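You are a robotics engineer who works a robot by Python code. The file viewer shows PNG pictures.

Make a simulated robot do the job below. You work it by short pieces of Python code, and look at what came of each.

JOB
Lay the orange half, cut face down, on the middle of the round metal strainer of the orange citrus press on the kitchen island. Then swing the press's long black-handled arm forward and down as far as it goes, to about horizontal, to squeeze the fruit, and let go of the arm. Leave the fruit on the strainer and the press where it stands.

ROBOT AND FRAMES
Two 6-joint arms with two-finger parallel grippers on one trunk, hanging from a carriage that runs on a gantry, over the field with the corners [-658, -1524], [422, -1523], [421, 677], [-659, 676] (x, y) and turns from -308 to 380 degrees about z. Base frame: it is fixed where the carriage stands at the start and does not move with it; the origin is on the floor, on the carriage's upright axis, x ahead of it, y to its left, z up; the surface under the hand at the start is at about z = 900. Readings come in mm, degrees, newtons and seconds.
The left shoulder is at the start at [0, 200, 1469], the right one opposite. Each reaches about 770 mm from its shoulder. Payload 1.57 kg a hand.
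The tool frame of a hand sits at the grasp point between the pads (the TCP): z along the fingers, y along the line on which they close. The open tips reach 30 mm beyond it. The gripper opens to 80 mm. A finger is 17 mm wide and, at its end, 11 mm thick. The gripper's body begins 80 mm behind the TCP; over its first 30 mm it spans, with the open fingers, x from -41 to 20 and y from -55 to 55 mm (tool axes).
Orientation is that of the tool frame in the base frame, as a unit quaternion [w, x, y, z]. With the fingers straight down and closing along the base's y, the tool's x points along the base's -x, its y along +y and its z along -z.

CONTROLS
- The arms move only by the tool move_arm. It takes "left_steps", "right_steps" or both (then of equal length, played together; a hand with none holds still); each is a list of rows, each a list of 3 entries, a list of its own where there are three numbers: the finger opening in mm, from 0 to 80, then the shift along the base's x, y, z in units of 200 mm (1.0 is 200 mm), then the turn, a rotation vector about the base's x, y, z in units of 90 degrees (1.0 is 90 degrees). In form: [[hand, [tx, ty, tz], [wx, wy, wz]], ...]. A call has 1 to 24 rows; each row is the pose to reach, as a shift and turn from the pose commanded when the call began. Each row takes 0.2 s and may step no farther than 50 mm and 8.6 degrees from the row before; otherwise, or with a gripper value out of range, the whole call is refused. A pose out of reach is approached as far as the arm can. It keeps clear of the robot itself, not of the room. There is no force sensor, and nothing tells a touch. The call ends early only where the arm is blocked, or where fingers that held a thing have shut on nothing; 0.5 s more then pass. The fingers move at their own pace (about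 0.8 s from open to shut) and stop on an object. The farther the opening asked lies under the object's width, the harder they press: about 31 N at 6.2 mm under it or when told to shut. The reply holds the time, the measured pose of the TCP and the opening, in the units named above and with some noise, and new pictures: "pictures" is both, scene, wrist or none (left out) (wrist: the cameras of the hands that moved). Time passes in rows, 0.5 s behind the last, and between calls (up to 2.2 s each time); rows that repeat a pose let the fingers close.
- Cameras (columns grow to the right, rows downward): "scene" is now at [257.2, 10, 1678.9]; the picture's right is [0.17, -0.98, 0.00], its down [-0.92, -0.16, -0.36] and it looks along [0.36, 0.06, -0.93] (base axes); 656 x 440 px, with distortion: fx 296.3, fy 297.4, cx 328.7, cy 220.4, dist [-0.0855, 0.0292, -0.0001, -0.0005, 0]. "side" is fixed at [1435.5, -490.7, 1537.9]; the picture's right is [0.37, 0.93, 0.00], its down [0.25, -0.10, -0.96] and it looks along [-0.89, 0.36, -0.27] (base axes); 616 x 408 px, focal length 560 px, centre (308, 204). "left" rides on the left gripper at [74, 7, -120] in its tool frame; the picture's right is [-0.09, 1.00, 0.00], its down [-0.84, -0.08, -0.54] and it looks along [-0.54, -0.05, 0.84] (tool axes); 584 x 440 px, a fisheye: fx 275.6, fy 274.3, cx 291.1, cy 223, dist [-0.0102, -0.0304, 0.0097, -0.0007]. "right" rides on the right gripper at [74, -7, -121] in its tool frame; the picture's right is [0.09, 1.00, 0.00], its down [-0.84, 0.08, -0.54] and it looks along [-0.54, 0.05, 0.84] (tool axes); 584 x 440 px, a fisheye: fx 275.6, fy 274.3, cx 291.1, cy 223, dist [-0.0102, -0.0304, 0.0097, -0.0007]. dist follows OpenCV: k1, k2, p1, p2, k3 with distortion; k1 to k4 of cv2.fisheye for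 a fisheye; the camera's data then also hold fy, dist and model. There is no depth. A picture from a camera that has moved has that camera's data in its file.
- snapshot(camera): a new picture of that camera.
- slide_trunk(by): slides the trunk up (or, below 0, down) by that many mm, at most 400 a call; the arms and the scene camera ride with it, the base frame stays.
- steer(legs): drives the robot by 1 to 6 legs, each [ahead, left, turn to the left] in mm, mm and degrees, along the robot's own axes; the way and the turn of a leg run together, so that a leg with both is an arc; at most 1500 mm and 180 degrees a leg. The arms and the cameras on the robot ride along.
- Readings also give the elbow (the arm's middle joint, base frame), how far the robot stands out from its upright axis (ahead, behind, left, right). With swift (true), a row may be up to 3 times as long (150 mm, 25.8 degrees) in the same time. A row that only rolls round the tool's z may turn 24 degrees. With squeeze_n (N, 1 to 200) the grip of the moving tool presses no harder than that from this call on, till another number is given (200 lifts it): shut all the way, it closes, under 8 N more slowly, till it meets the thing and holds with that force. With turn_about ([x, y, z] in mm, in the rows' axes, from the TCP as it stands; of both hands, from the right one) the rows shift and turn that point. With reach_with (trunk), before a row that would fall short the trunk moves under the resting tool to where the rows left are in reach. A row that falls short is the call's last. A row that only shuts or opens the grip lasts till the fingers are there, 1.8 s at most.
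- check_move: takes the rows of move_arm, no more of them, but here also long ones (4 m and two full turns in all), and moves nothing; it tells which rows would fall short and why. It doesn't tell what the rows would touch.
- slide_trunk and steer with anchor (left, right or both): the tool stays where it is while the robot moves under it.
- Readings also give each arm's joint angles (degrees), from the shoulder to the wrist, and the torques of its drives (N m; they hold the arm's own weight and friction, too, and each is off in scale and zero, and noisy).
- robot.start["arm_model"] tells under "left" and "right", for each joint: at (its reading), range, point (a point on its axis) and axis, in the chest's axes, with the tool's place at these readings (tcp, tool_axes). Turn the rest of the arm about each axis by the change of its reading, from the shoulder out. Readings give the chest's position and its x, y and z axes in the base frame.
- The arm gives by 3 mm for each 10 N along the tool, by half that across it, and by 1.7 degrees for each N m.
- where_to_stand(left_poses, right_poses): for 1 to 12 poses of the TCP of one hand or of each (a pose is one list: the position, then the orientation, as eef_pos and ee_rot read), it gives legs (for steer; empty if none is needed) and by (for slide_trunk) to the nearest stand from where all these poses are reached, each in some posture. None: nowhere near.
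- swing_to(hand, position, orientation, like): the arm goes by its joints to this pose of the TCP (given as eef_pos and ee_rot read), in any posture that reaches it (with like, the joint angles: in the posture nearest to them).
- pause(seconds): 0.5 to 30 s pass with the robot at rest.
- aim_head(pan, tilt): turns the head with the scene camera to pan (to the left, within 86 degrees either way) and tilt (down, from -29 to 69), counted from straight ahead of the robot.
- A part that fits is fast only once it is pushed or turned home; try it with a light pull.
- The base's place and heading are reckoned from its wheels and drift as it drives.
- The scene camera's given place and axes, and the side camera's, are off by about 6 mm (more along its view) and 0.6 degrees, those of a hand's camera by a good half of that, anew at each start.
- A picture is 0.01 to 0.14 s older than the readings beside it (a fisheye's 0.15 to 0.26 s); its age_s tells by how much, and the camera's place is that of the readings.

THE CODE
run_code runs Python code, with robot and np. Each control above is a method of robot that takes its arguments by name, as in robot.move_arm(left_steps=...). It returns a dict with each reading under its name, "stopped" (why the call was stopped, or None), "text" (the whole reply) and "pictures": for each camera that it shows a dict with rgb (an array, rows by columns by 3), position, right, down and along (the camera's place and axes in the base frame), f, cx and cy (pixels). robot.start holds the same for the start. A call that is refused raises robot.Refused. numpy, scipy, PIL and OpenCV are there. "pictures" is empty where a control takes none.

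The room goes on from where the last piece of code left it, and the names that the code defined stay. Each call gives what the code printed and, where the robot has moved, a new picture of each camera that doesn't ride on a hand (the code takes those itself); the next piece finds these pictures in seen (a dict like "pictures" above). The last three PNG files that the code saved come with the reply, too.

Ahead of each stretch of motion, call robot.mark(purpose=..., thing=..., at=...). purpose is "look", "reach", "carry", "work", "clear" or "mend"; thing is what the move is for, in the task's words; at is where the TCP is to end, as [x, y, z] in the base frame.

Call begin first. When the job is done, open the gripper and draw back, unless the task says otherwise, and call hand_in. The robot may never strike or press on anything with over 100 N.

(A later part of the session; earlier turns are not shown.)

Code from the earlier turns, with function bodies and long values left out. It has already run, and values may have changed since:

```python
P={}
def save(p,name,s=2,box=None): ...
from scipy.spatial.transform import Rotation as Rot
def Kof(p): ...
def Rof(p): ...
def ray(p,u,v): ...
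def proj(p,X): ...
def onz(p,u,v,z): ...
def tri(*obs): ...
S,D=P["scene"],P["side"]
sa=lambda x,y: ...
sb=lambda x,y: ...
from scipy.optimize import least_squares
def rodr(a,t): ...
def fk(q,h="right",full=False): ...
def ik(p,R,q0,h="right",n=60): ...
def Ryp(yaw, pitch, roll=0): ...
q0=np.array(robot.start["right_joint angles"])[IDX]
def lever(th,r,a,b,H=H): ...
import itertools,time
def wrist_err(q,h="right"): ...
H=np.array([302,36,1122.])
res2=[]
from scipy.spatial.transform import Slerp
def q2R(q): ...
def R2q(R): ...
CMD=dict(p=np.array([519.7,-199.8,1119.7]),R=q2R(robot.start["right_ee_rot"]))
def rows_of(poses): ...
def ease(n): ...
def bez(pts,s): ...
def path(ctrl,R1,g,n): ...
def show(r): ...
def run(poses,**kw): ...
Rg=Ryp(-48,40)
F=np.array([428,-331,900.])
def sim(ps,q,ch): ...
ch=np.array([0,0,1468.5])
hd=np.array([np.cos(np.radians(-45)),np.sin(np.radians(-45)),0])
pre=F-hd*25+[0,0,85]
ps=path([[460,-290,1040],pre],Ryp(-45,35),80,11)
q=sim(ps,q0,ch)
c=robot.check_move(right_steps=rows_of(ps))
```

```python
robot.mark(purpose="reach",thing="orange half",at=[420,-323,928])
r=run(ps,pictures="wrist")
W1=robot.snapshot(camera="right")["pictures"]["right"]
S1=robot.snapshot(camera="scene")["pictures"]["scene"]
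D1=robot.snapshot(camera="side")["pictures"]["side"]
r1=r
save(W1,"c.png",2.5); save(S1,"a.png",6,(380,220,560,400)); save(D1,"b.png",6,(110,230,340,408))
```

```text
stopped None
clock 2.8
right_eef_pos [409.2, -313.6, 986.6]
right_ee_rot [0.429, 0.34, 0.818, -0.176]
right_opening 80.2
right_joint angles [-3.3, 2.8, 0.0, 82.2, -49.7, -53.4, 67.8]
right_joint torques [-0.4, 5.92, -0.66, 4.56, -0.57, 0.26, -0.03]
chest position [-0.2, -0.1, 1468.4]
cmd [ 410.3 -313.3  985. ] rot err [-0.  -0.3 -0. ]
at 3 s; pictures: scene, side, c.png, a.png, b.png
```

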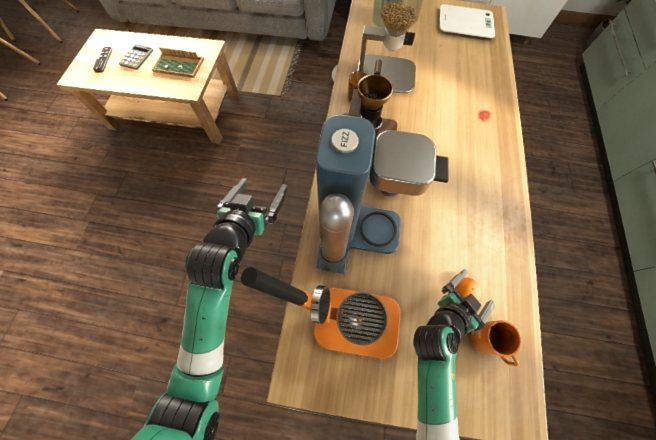

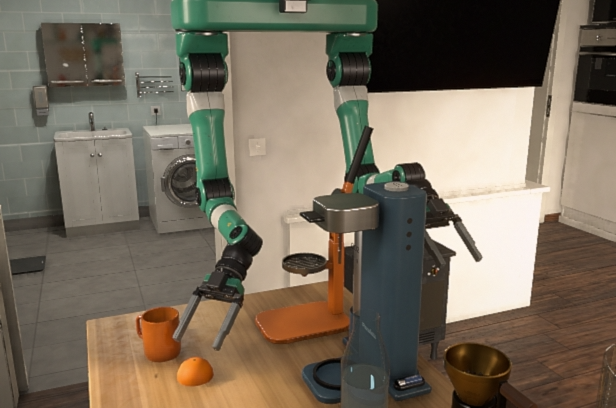

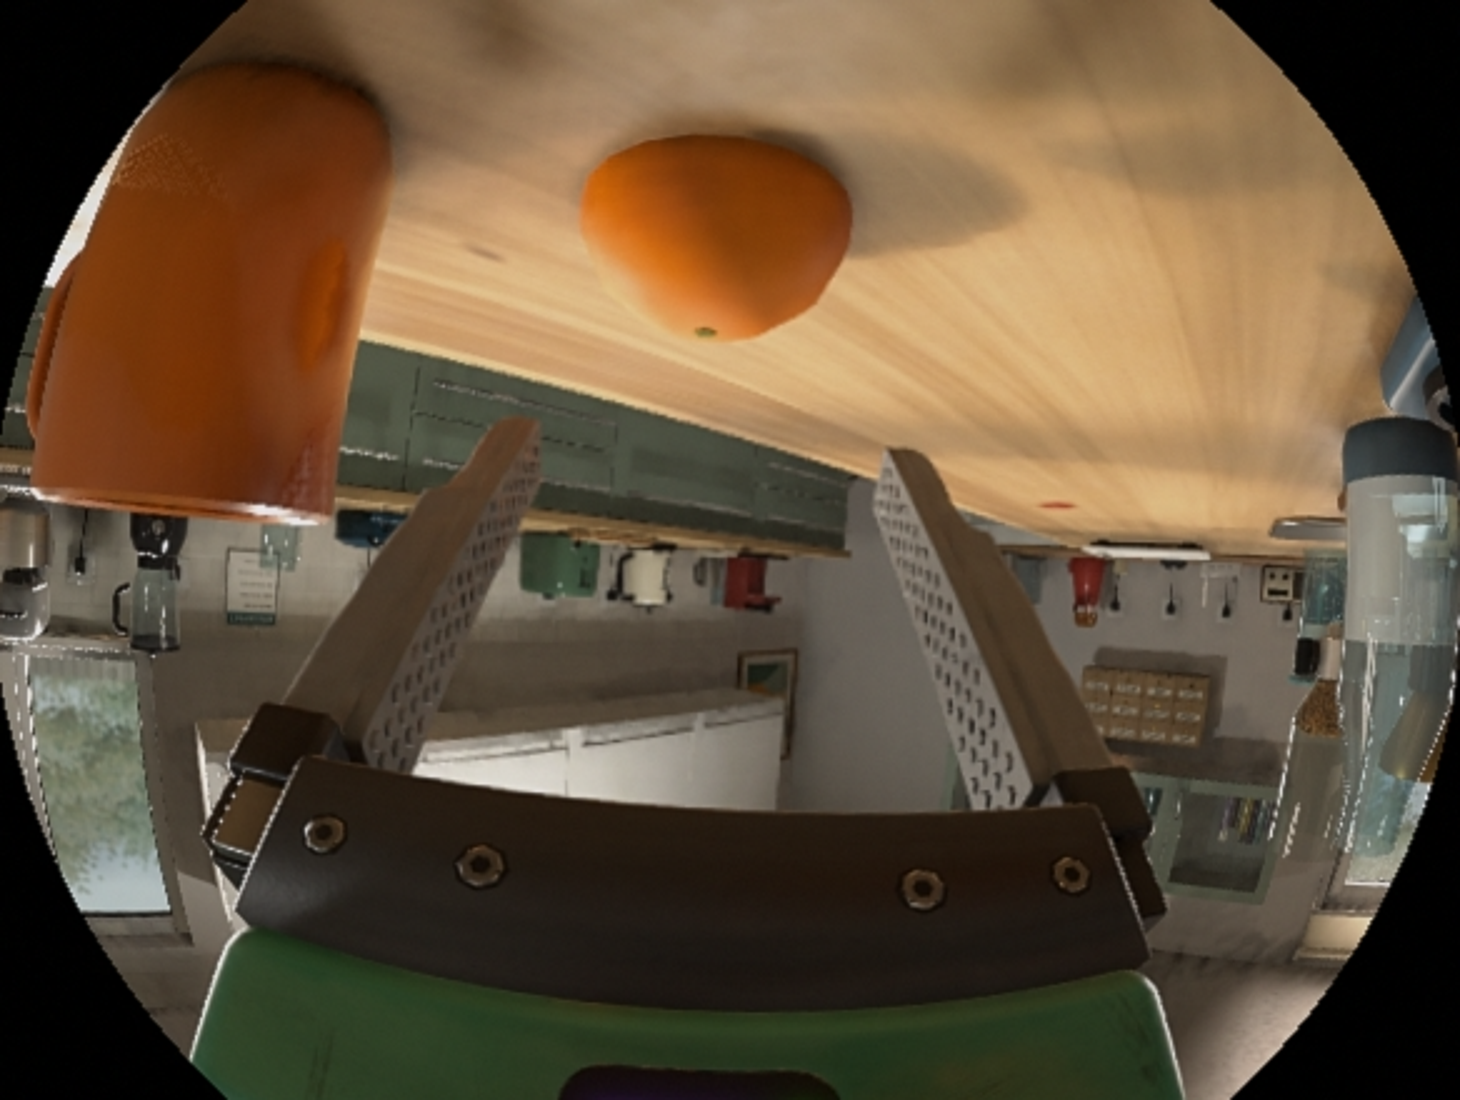

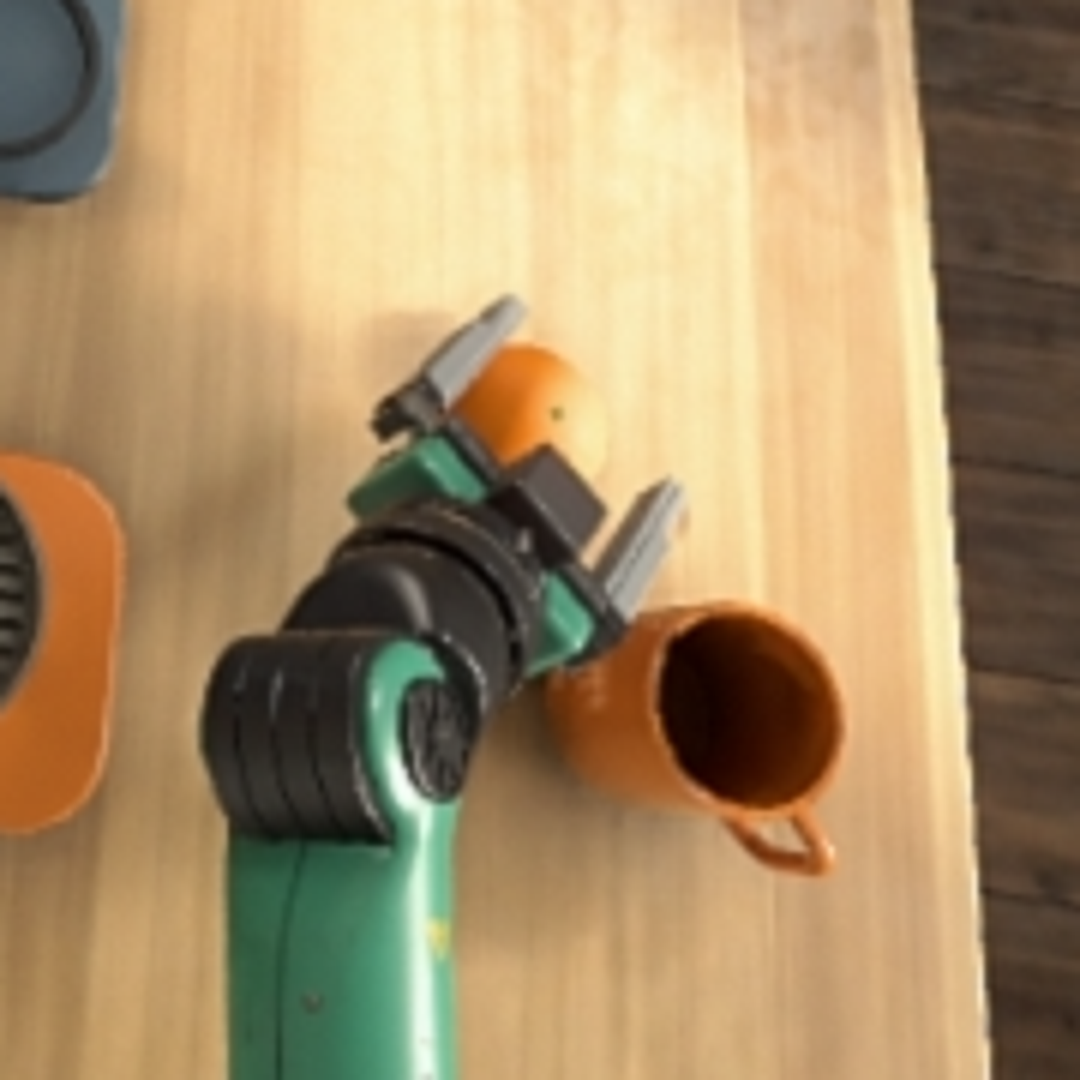

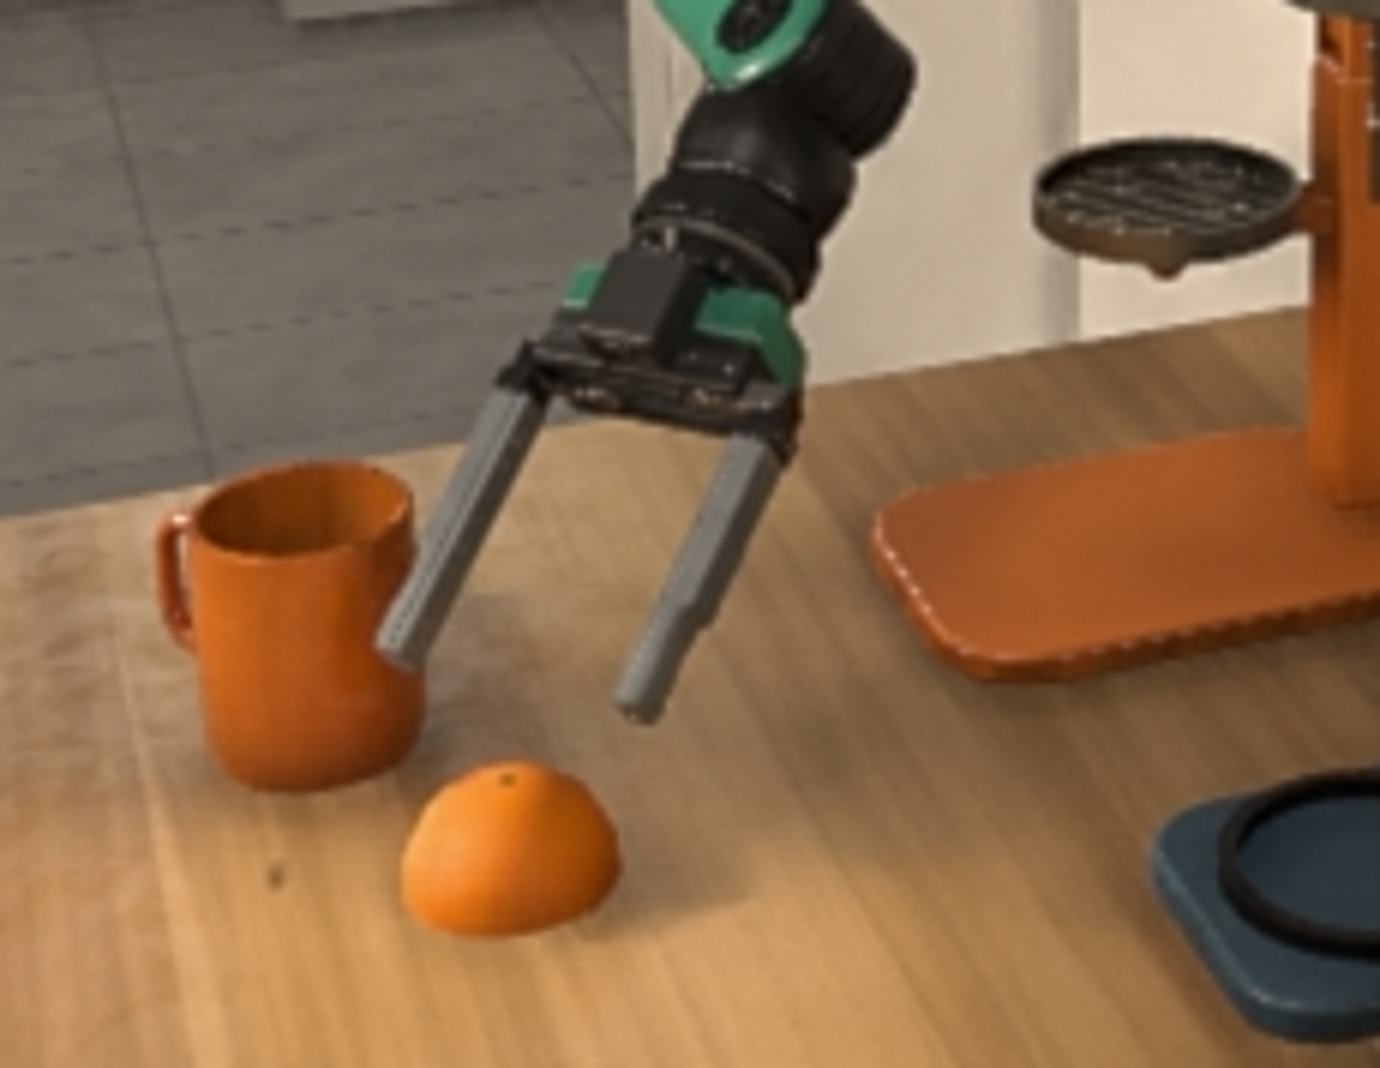

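```python
def px(x,y,s,x0=0,y0=0): return (x0+(x+.5)/s-.5,y0+(y+.5)/s-.5)
def adj(p,d):
    R=Rof(p); R2=Rot.from_rotvec(np.radians(d[3:])).as_matrix()@R
    o=dict(p); o["position"]=np.array(p["position"])+R.T@d[:3]; o["right"],o["down"],o["along"]=R2; return o
def T(r,l,h="right"): return np.array(r[h+"_eef_pos"])+q2R(r[h+"_ee_rot"])@np.array(l,float)
r0=robot.start;W0=P["right"]
a1=lambda x,y:px(x,y,6,380,220); b1=lambda x,y:px(x,y,6,110,230); c1=lambda x,y:px(x,y,2.5)
OBS=[ # cam, pic, uv, point (name or known), sigma
("scene",S1,a1(557,413),"stem",.5),("side",D1,b1(507,779),"stem",.5),("w",W1,c1(706,332),"stem",.7),
("scene",S1,a1(680,517),"knot",1),("side",D1,b1(275,877),"knot",.6),("w",W1,c1(484,253),"knot",1.2),
("scene",S,(484,115),"red",.8),("w",W0,px(410,247,2),"red",.8),("w",W1,c1(1057,505),"red",.8),
("scene",S1,a1(513,303),T(r1,[0,45,30]),.8),("scene",S1,a1(672,488),T(r1,[0,-45,30]),.8),
("side",D1,b1(637,708),T(r1,[0,45,30]),.8),("side",D1,b1(397,655),T(r1,[0,-45,30]),.8),
("scene",S,sa(823,190)[1:],T(r0,[0,45,30]),.8),("scene",S,sa(990,217)[1:],T(r0,[0,-45,30]),.8),
("side",D,sb(760,715)[1:],T(r0,[0,45,30]),.8),("side",D,sb(566,748)[1:],T(r0,[0,-45,30]),.8),
("scene",S,sa(97,77)[1:],T(r0,[0,45,30],"left"),.8),("scene",S,sa(258,101)[1:],T(r0,[0,-45,30],"left"),.8),
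("scene",S,sa(569,634)[1:],"rim",.5),("side",D1,b1(1168,186),"rim",.5),
("scene",S,px(115,173,8,235,255),"tip",.5),("side",D,px(696,87,7,270,115),"tip",.5),
("scene",S,(345,139),"button",.8),("side",D,sb(1146,300)[1:],"button",.8),
("scene",S1,a1(748,710),"mug",.5),("side",D1,b1(303,511),"mug",.5),
("w",W1,c1(538,437),T(r1,[0,-40,30]),2),("w",W1,c1(882,466),T(r1,[0,40,30]),2),
]
print(proj(W1,[T(r1,[sx,sy,30]) for sy in(-40,40) for sx in (8,0,-8)])*2.5)
def bundle(OBS,extra=None):
    names=sorted({o[3] for o in OBS if isinstance(o[3],str)})
    X0=[tri(*[(o[1],*o[2]) for o in OBS if isinstance(o[3],str) and o[3]==n])[0] for n in names]
    ci=dict(scene=0,side=1,w=2); sg=np.r_[[4,4,6,.4,.4,.4]*2,[2,2,3,.25,.25,.25]]
    def f(x):
        C=x[:18].reshape(3,6);X=dict(zip(names,x[18:].reshape(-1,3)));out=[x[:18]/sg]
        for c,p,uv,pt,s in OBS:
            out.append((proj(adj(p,C[ci[c]]),X[pt] if isinstance(pt,str) else pt)[0]-uv)/s)
        if extra: out.append(extra(X))
        return np.concatenate(out)
    s=least_squares(f,np.r_[np.zeros(18),np.ravel(X0)])
    C=dict(zip(ci,s.x[:18].reshape(3,6)));X=dict(zip(names,s.x[18:].reshape(-1,3)))
    print("res",s.fun[18:]);print({k:np.round(v,2).tolist() for k,v in C.items()});print(X);return C,X
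C,X=bundle(OBS,lambda X:np.array([(X["red"][2]-X["knot"][2])/.5]))
Wc=adj(W1,C["w"]);Dc=adj(D1,C["side"])
def circ(pts):
    pts=np.array(pts)[:,:2];s=least_squares(lambda x:np.linalg.norm(pts-x[:2],axis=1)-x[2],[*pts.mean(0),35]);return s.x,s.fun
for z in (897,900,903):
    a=[onz(Wc,*c1(*p),z) for p in [(582,205),(588,180),(612,156),(650,140),(700,134),(750,139),(800,154),(835,178),(851,208)]]
    b=[onz(Dc,*b1(*p),z) for p in [(402,885),(415,912),(450,932),(500,937),(550,928),(595,907),(620,875)]]
    print(z,circ(a)[0],circ(b)[0],circ(a+b))
```

```text
[[562.1 439.9]
 [562.7 469.9]
 [563.4 498.7]
 [894.  467.8]
 [887.5 496.5]
 [881.  524.1]]
res [ 1.2 -0.7  0.1 -0.9  0.1 -0.6  1.   0.2 -0.1 -0.3  0.5 -0.6  0.2  0.  -0.6 -0.2  0.8  0.4 -0.4  0.7 -1.6 -0.  -0.7  0.1  1.2  0.1  0.7  0.3  0.3  0.3  0.3
  1.   1.4  0.7  0.6  0.4 -0.2  0.4 -0.3 -0.2 -0.4 -0.  -0.1 -0.1 -0.3  0.1 -0.4 -0.4 -0.6  0.2 -0.4 -0.1 -0.4 -0.2  1.5  2.2 -1.6  1.5 -0.1]
{'scene': [-1.26, -1.02, 4.29, -0.07, -0.56, -0.15], 'side': [0.34, 3.7, 12.01, 0.09, 0.34, -0.27], 'w': [3.27, 4.92, 2.08, 0.21, -0.24, -0.14]}
{'button': array([ 553.1,   32.1, 1283.6]), 'knot': array([ 396.7, -410.1,  898.4]), 'mug': array([ 313.8, -383.7,  988.3]), 'red': array([1028.3, -402.9,  898.4]), 'rim': array([ 303. ,  -53.4, 1056.1]), 'stem': array([ 426.7, -336. ,  935.6]), 'tip': array([ 304.6,  105. , 1354. ])}
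897 [ 429.5 -339.1   37.2] [ 423.4 -335.7   36. ] (array([ 426.1, -336.7,   34.5]), array([ 2.5,  0.3, -0.7, -1. , -1.3, -1.3, -0.2,  0.8,  2.4,  1.5, -0.7, -1.2, -1.3, -1.1,  0.2,  1.2]))
900 [ 425.9 -335.5   36.1] [ 428.1 -336.4   35.8] (array([ 426.7, -336. ,   36.7]), array([-0. , -0.4,  0.1,  0.5,  0.4,  0.1,  0.3, -0.2, -0.7, -0.4, -0.6,  0.4,  0.7,  0.4,  0.2, -0.9]))
903 [ 422.4 -331.9   35. ] [ 432.9 -337.1   35.6] (array([ 427.4, -335.3,   39.2]), array([-2.2, -0.9,  0.8,  1.9,  2. ,  1.4,  0.8, -0.9, -3.3, -2.1, -0.5,  1.7,  2.3,  1.6,  0.3, -2.8]))
at 3 s; pictures: none, as the robot has not moved
```

```python
def avg(cam,n=6):
    ps=[robot.snapshot(camera=cam)["pictures"][cam] for _ in range(n)]
    o=dict(ps[0]); o["rgb"]=np.mean([p["rgb"].astype(float) for p in ps],0).round().astype(np.uint8)
    for k in ("position","right","down","along"): o[k]=np.mean([p[k] for p in ps],0)
    return o
Wa=avg("right",4)
im=dict(rgb=(255*(Wa["rgb"]/255.)**.7).astype(np.uint8))
save(im,"c.png",6,(160,150,410,260))
OBS[-2]=("w",W1,c1(537,447),T(r1,[0,-41,30]),1.5);OBS[-1]=("w",W1,c1(880,478),T(r1,[0,41,30]),1.5)
C,X=bundle(OBS,lambda X:np.array([(X["red"][2]-X["knot"][2])/.5]))
```

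```text
res [ 0.8 -0.6  0.2 -0.5  0.  -0.4  0.9  0.3 -0.  -0.1  0.4 -0.5  0.2  0.1 -0.5 -0.2  0.8  0.5 -0.2  0.6 -1.4 -0.1 -0.8 -0.1  1.1 -0.2  0.7  0.2  0.4  0.1  0.2
  1.   1.3  0.6  0.6  0.4 -0.1  0.4 -0.3 -0.2 -0.4 -0.  -0.1 -0.1 -0.2  0.1 -0.5 -0.4 -0.7  0.2 -0.4 -0.1 -0.4 -0.2  1.1  1.6 -0.8  0.4 -0.1]
{'scene': [-0.8, -1.12, 4.36, -0.06, -0.51, -0.18], 'side': [0.16, 3.44, 11.45, 0.1, 0.34, -0.19], 'w': [3.44, 3.64, 1.79, 0.21, -0.25, -0.11]}
{'button': array([ 553. ,   32. , 1283.8]), 'knot': array([ 396.4, -409.8,  897.3]), 'mug': array([ 313.6, -383.6,  987.7]), 'red': array([1028.3, -402.9,  897.3]), 'rim': array([ 303. ,  -53.3, 1056. ]), 'stem': array([ 426.4, -335.7,  934.5]), 'tip': array([ 304.7,  104.7, 1354.3])}
at 3 s; pictures: c.png
```

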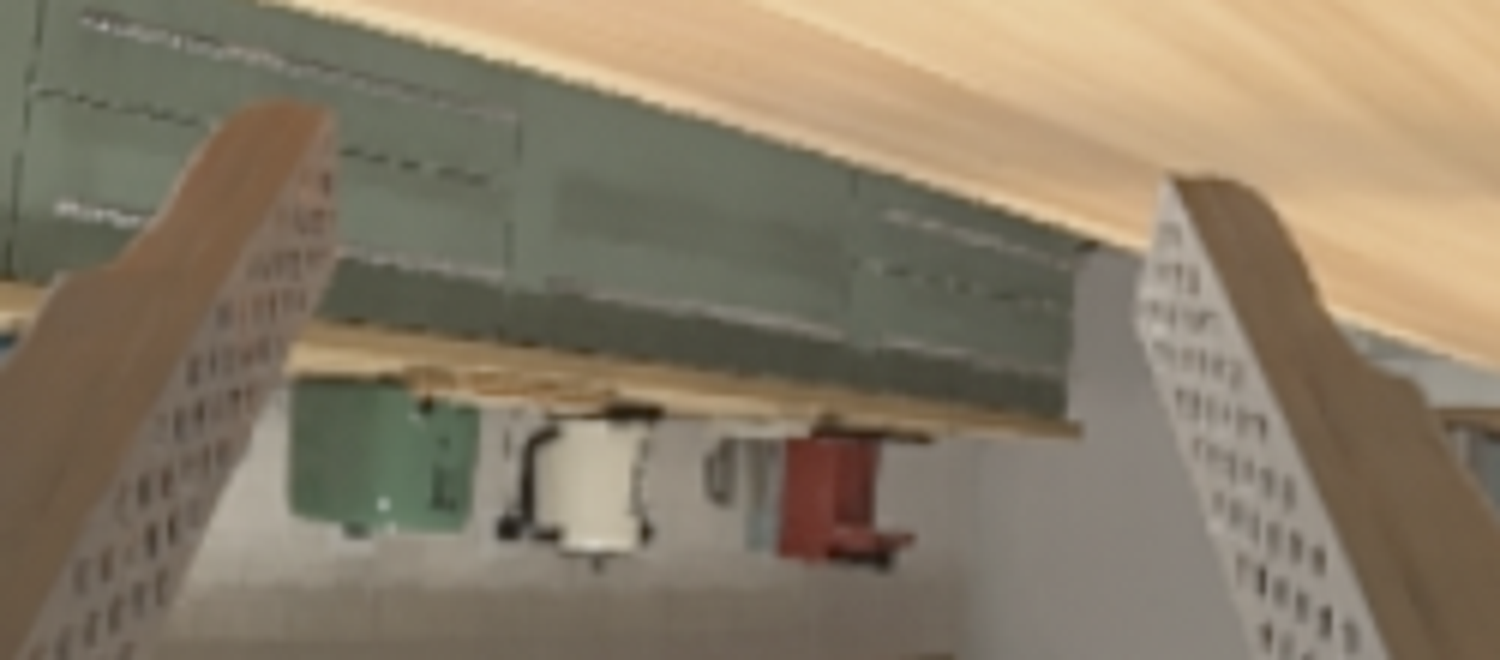

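```python
F=np.array([426.6,-335.9,899.])
G=F-hd*15+[0.5,0,27.5]
ps=path([G+[0,0,25]-hd*3,G],Ryp(-45,40),80,7)
robot.mark(purpose="reach",thing="orange half",at=G.tolist())
r=run(ps); r2=r
W2=robot.snapshot(camera="right")["pictures"]["right"]
S2=robot.snapshot(camera="scene")["pictures"]["scene"]
D2=robot.snapshot(camera="side")["pictures"]["side"]
save(W2,"c.png",2.5); save(S2,"a.png",8,(410,250,530,370)); save(D2,"b.png",9,(130,300,260,408))
print(T(r,[8.5,40,30]),T(r,[8.5,-40,30]))
```

```text
stopped None
clock 4.6
right_eef_pos [416.1, -325.5, 927.5]
right_ee_rot [0.392, 0.348, 0.836, -0.162]
right_opening 80.2
right_joint angles [0.6, 9.1, 0.0, 62.8, -50.9, -43.9, 73.8]
right_joint torques [0.29, 7.6, -0.68, 4.19, -0.38, 0.34, -0.02]
chest position [-0.2, -0.1, 1468.4]
cmd [ 416.5 -325.3  926.5] rot err [-0.1 -0.2 -0.1]
[ 456.9 -309.7  901.8] [ 400.2 -366.2  901.7]
at 5 s; pictures: scene, side, c.png, a.png, b.png
```

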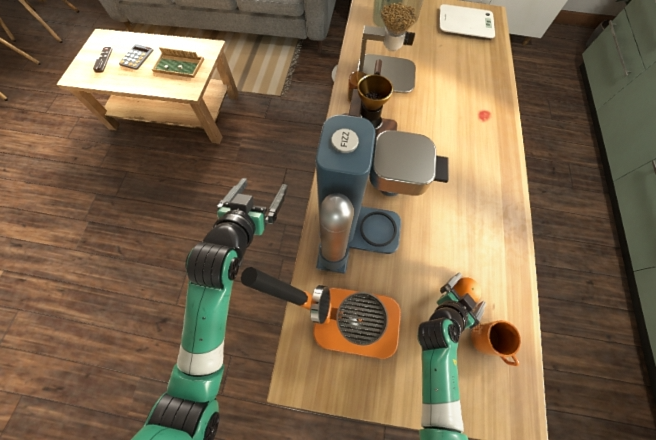

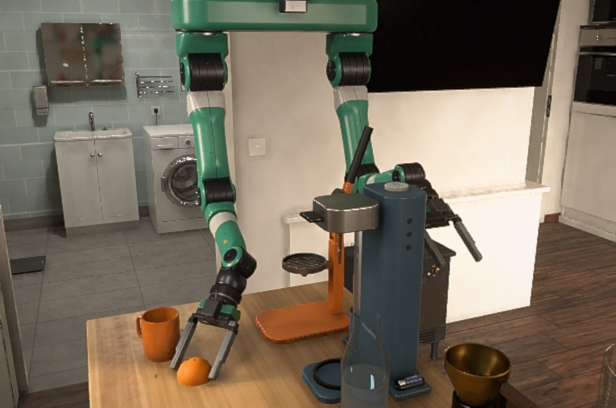

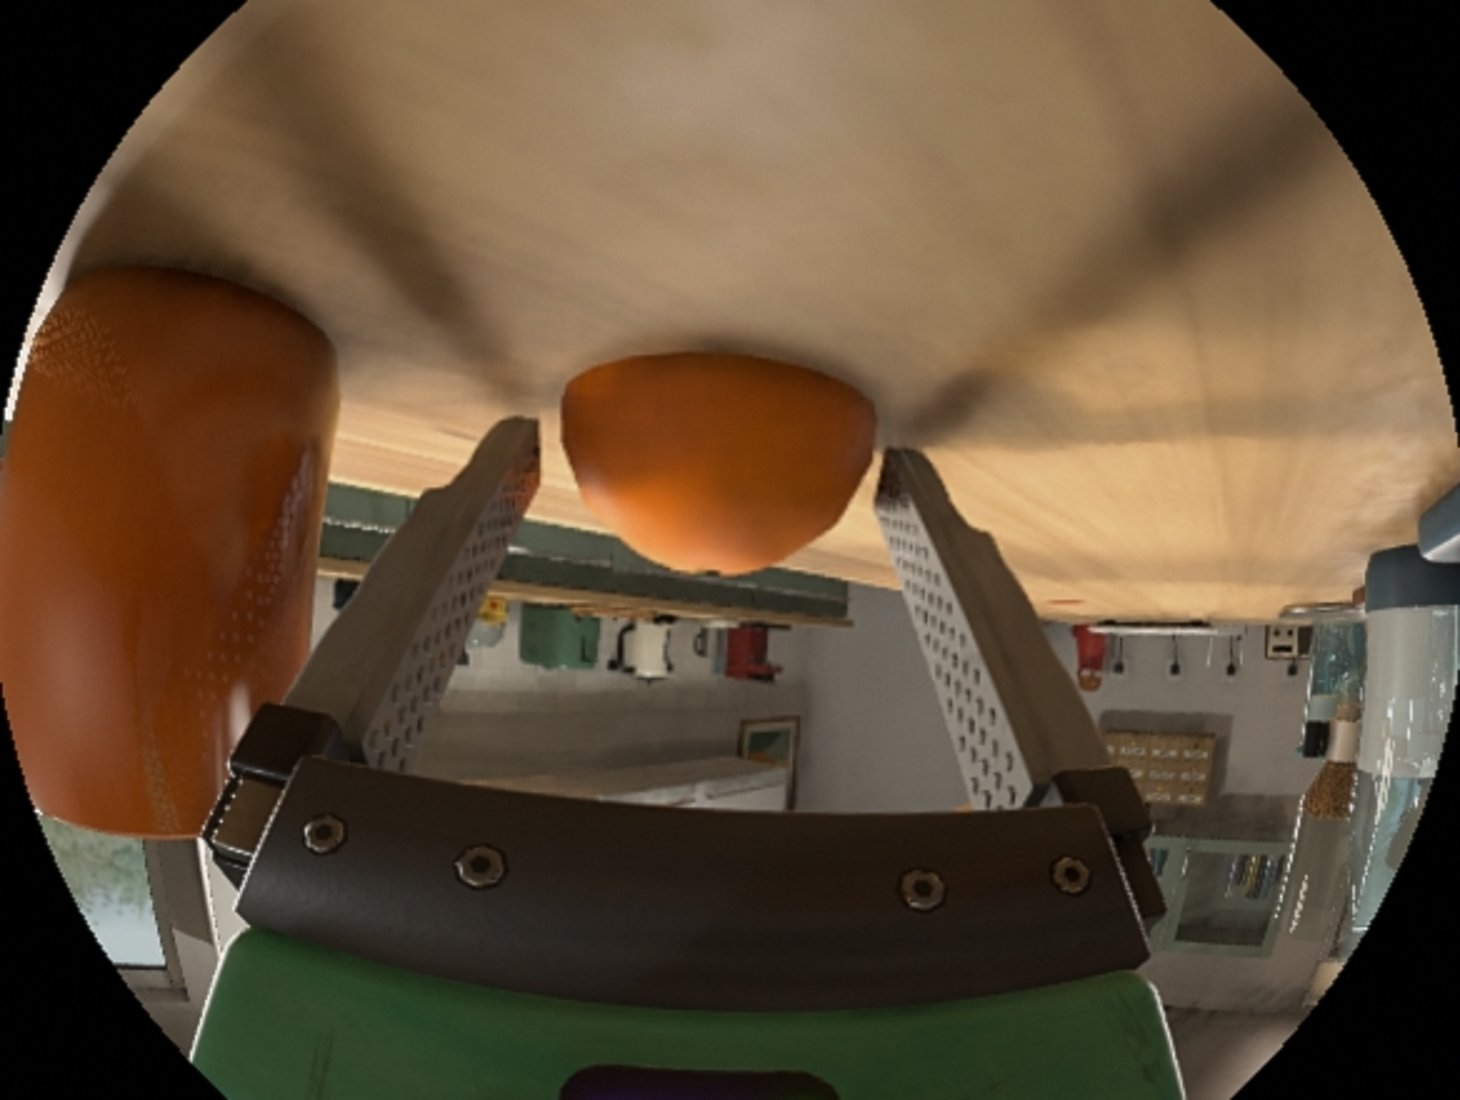

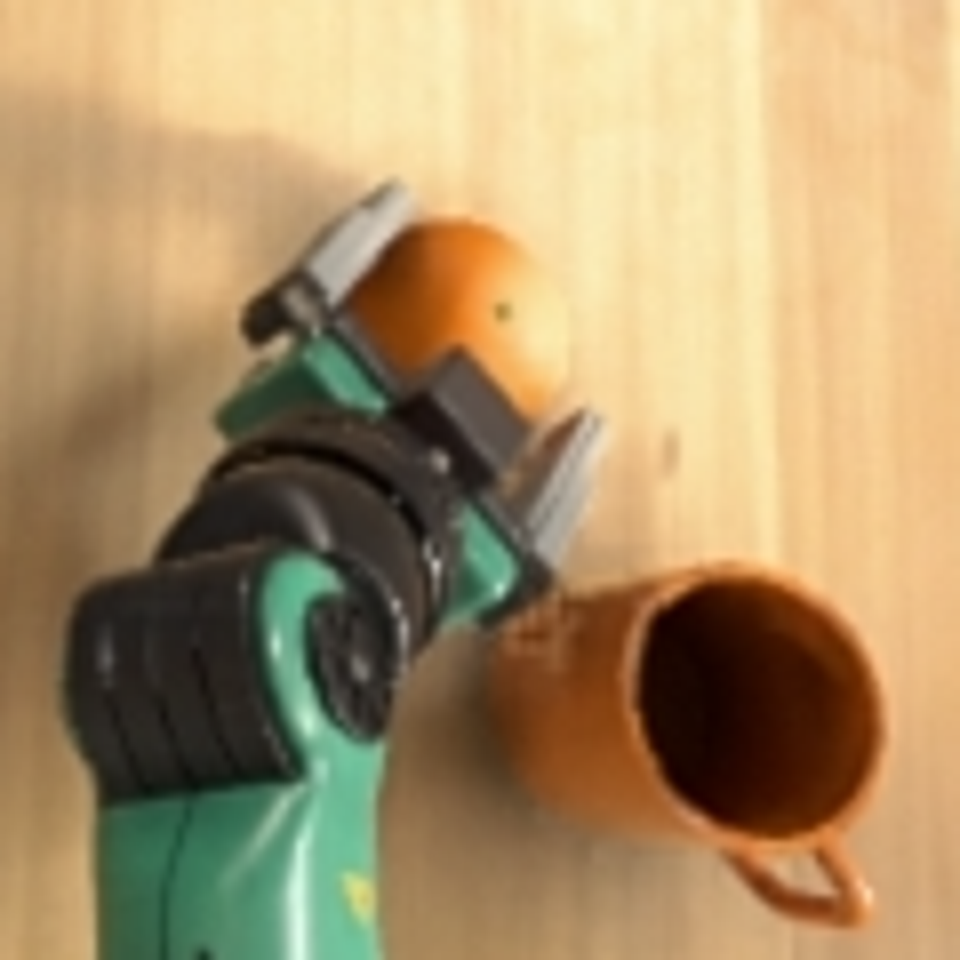

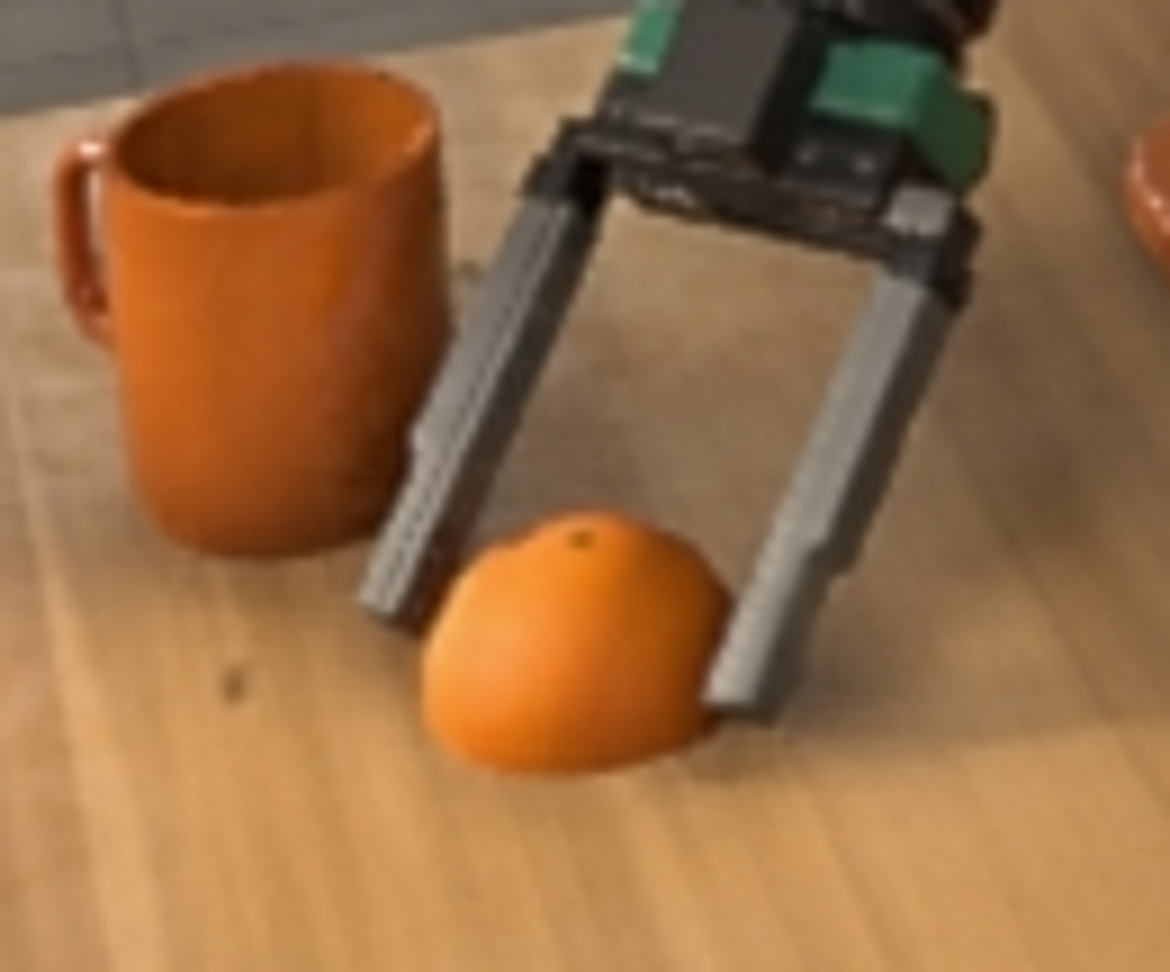

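```python
Wc1=adj(W1,C["w"]);Wc2=adj(W2,C["w"])
e1=[(582,205),(588,180),(612,156),(650,140),(700,134),(750,139),(800,154),(835,178),(851,208)]
e2=[(568,381),(600,366),(640,356),(700,351),(760,356),(820,371),(862,392)]
def f(x):
    a=np.array([onz(Wc1,*c1(*p),x[2]) for p in e1]+[onz(Wc2,*c1(*p),x[2]) for p in e2])
    return np.linalg.norm(a[:,:2]-x[:2],axis=1)-x[3]
s=least_squares(f,[426,-336,899,36]);print(s.x,s.fun)
print(tri((Wc1,*c1(706,332)),(Wc2,*c1(708,573))))
print(proj(Wc2,[T(r2,[sx,sy,30]) for sy in(-40,40) for sx in (8.5,-8.5)])*2.5)
```

```text
[ 422.8 -331.7  901.5   35.1] [ 0.7 -0.   0.1  0.3  0.1 -0.2 -0.  -0.3 -0.5 -0.3 -0.9 -0.5  0.3  0.5  0.4  0.4]
(array([ 423.1, -331.9,  936.6]), [0.4, 0.4])
[[545.  416.7]
 [546.9 480. ]
 [879.8 443.5]
 [866.9 504.8]]
at 5 s; pictures: none, as the robot has not moved
```

```python
lat=np.array([-hd[1],hd[0],0])
G2=CMD["p"]+lat*1.5+[0,0,-1.3]
robot.mark(purpose="reach",thing="orange half",at=G2.tolist())
r=run([(G2,CMD["R"],80),(G2,CMD["R"],0)],squeeze_n=16); r3=r
W3=robot.snapshot(camera="right")["pictures"]["right"]
D3=robot.snapshot(camera="side")["pictures"]["side"]
save(W3,"c.png",2.5); save(D3,"b.png",9,(130,300,260,408))
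```

```text
stopped None
clock 6.3
right_eef_pos [416.4, -324.7, 926.4]
right_ee_rot [0.39, 0.35, 0.836, -0.162]
right_opening 63.8
right_joint angles [0.5, 9.6, 0.0, 62.2, -50.6, -43.9, 73.8]
right_joint torques [-0.53, 7.1, -0.57, 4.46, -0.59, 0.32, 0.06]
chest position [-0.2, -0.1, 1468.4]
cmd [ 417.6 -324.2  925.2] rot err [ 0.1 -0.1 -0.4]
at 6 s; pictures: scene, side, c.png, b.png
```

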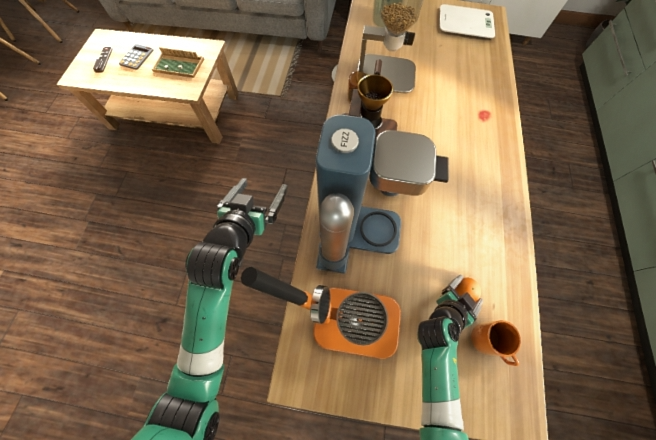

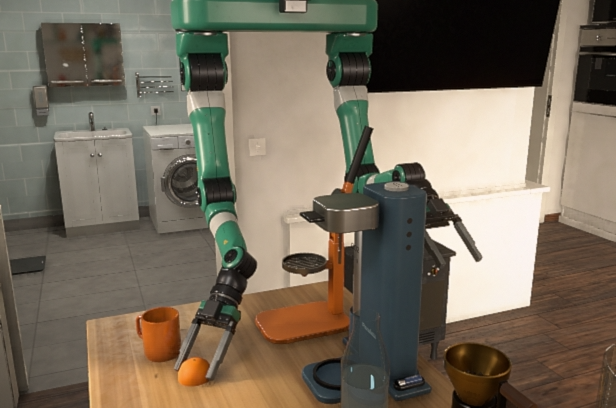

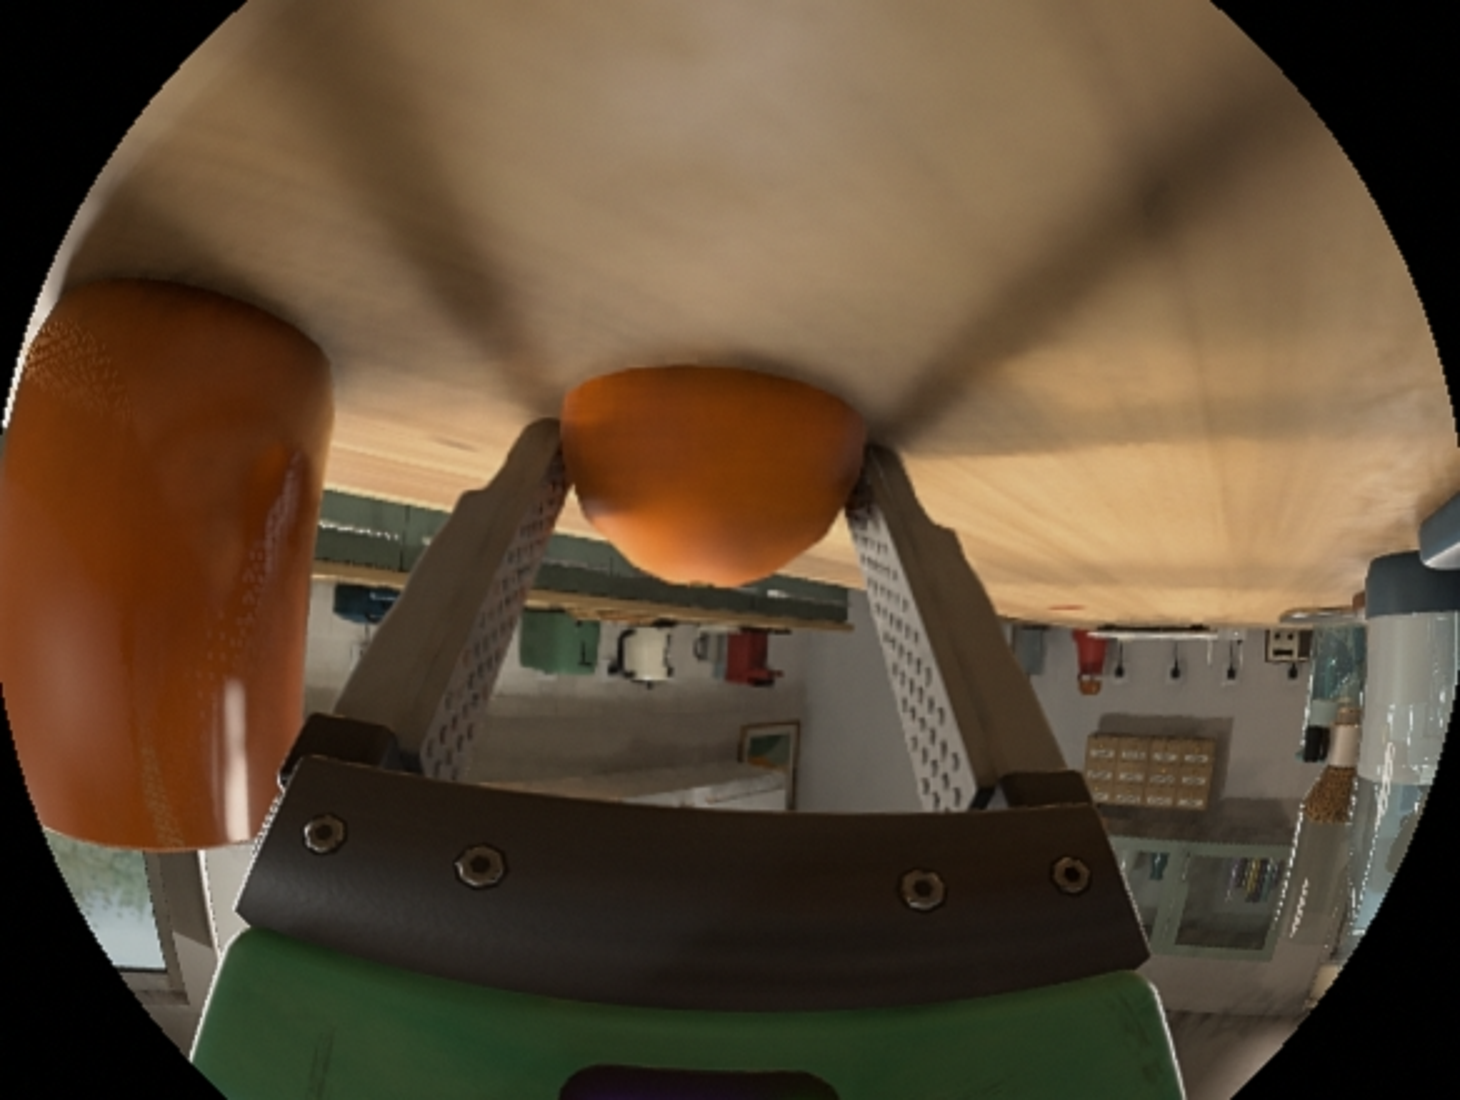

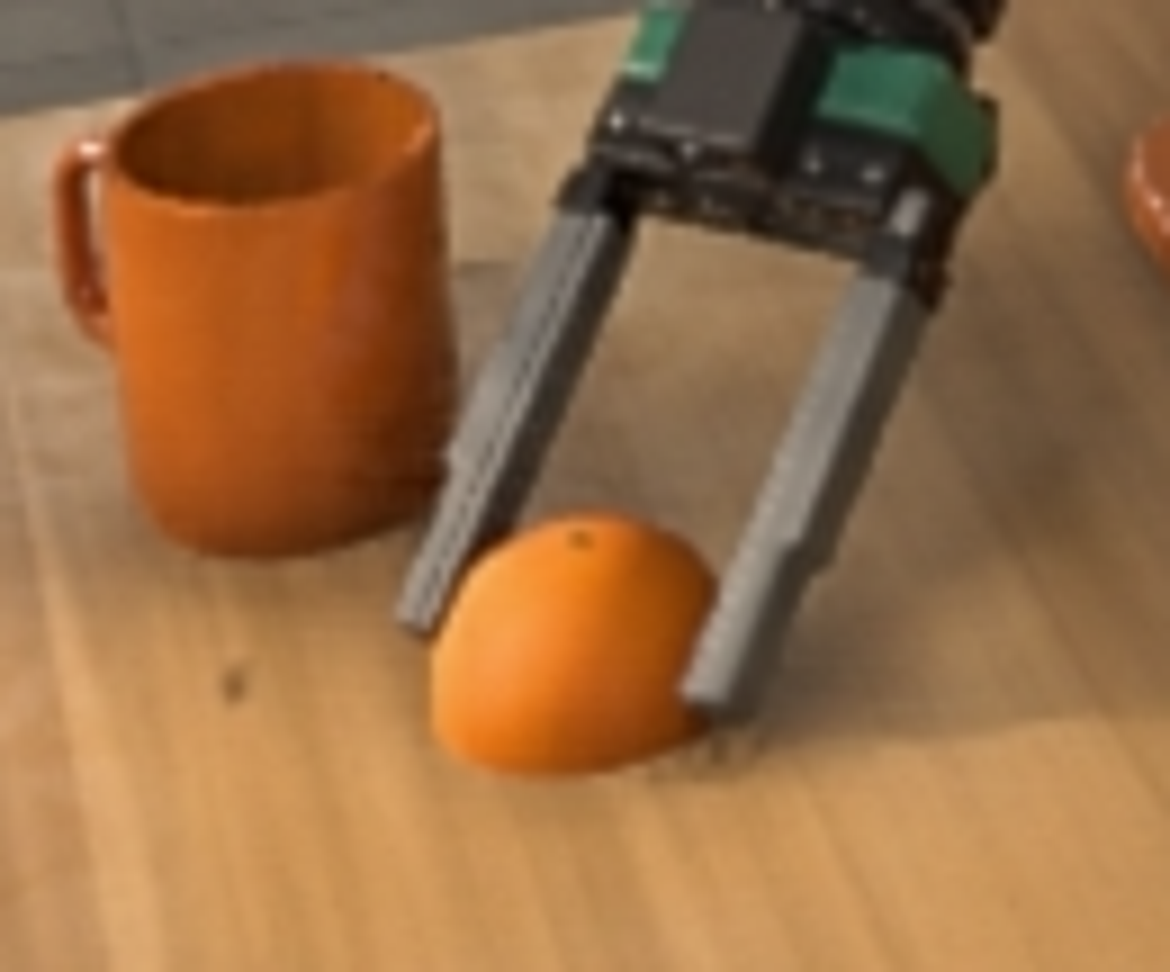

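```python
robot.mark(purpose="carry",thing="orange half",at=[288,-57,1080])
r=robot.slide_trunk(by=84); show(r); r4=r
CMD["p"]=CMD["p"]+[0,0,r["chest position"][2]-1468.4]; ch=np.array(r["chest position"])
W4=robot.snapshot(camera="right")["pictures"]["right"]
D4=avg("side");S4=avg("scene")
print(S4["position"])
save(W4,"c.png",2); save(D4,"b.png",14,(270,225,360,285)); save(S4,"a.png",9,(240,255,410,365))
```

```text
stopped None
clock 7.8
right_eef_pos [416.1, -324.1, 1008.9]
right_ee_rot [0.391, 0.348, 0.837, -0.16]
right_opening 63.7
right_joint angles [0.5, 9.5, 0.0, 62.0, -50.9, -43.8, 74.1]
right_joint torques [-0.07, 7.28, -0.55, 5.0, -0.49, 0.23, -0.03]
chest position [-0.2, 0.9, 1553.5]
[ 257.1   10.  1762.9]
at 8 s; pictures: scene, side, c.png, b.png, a.png
```

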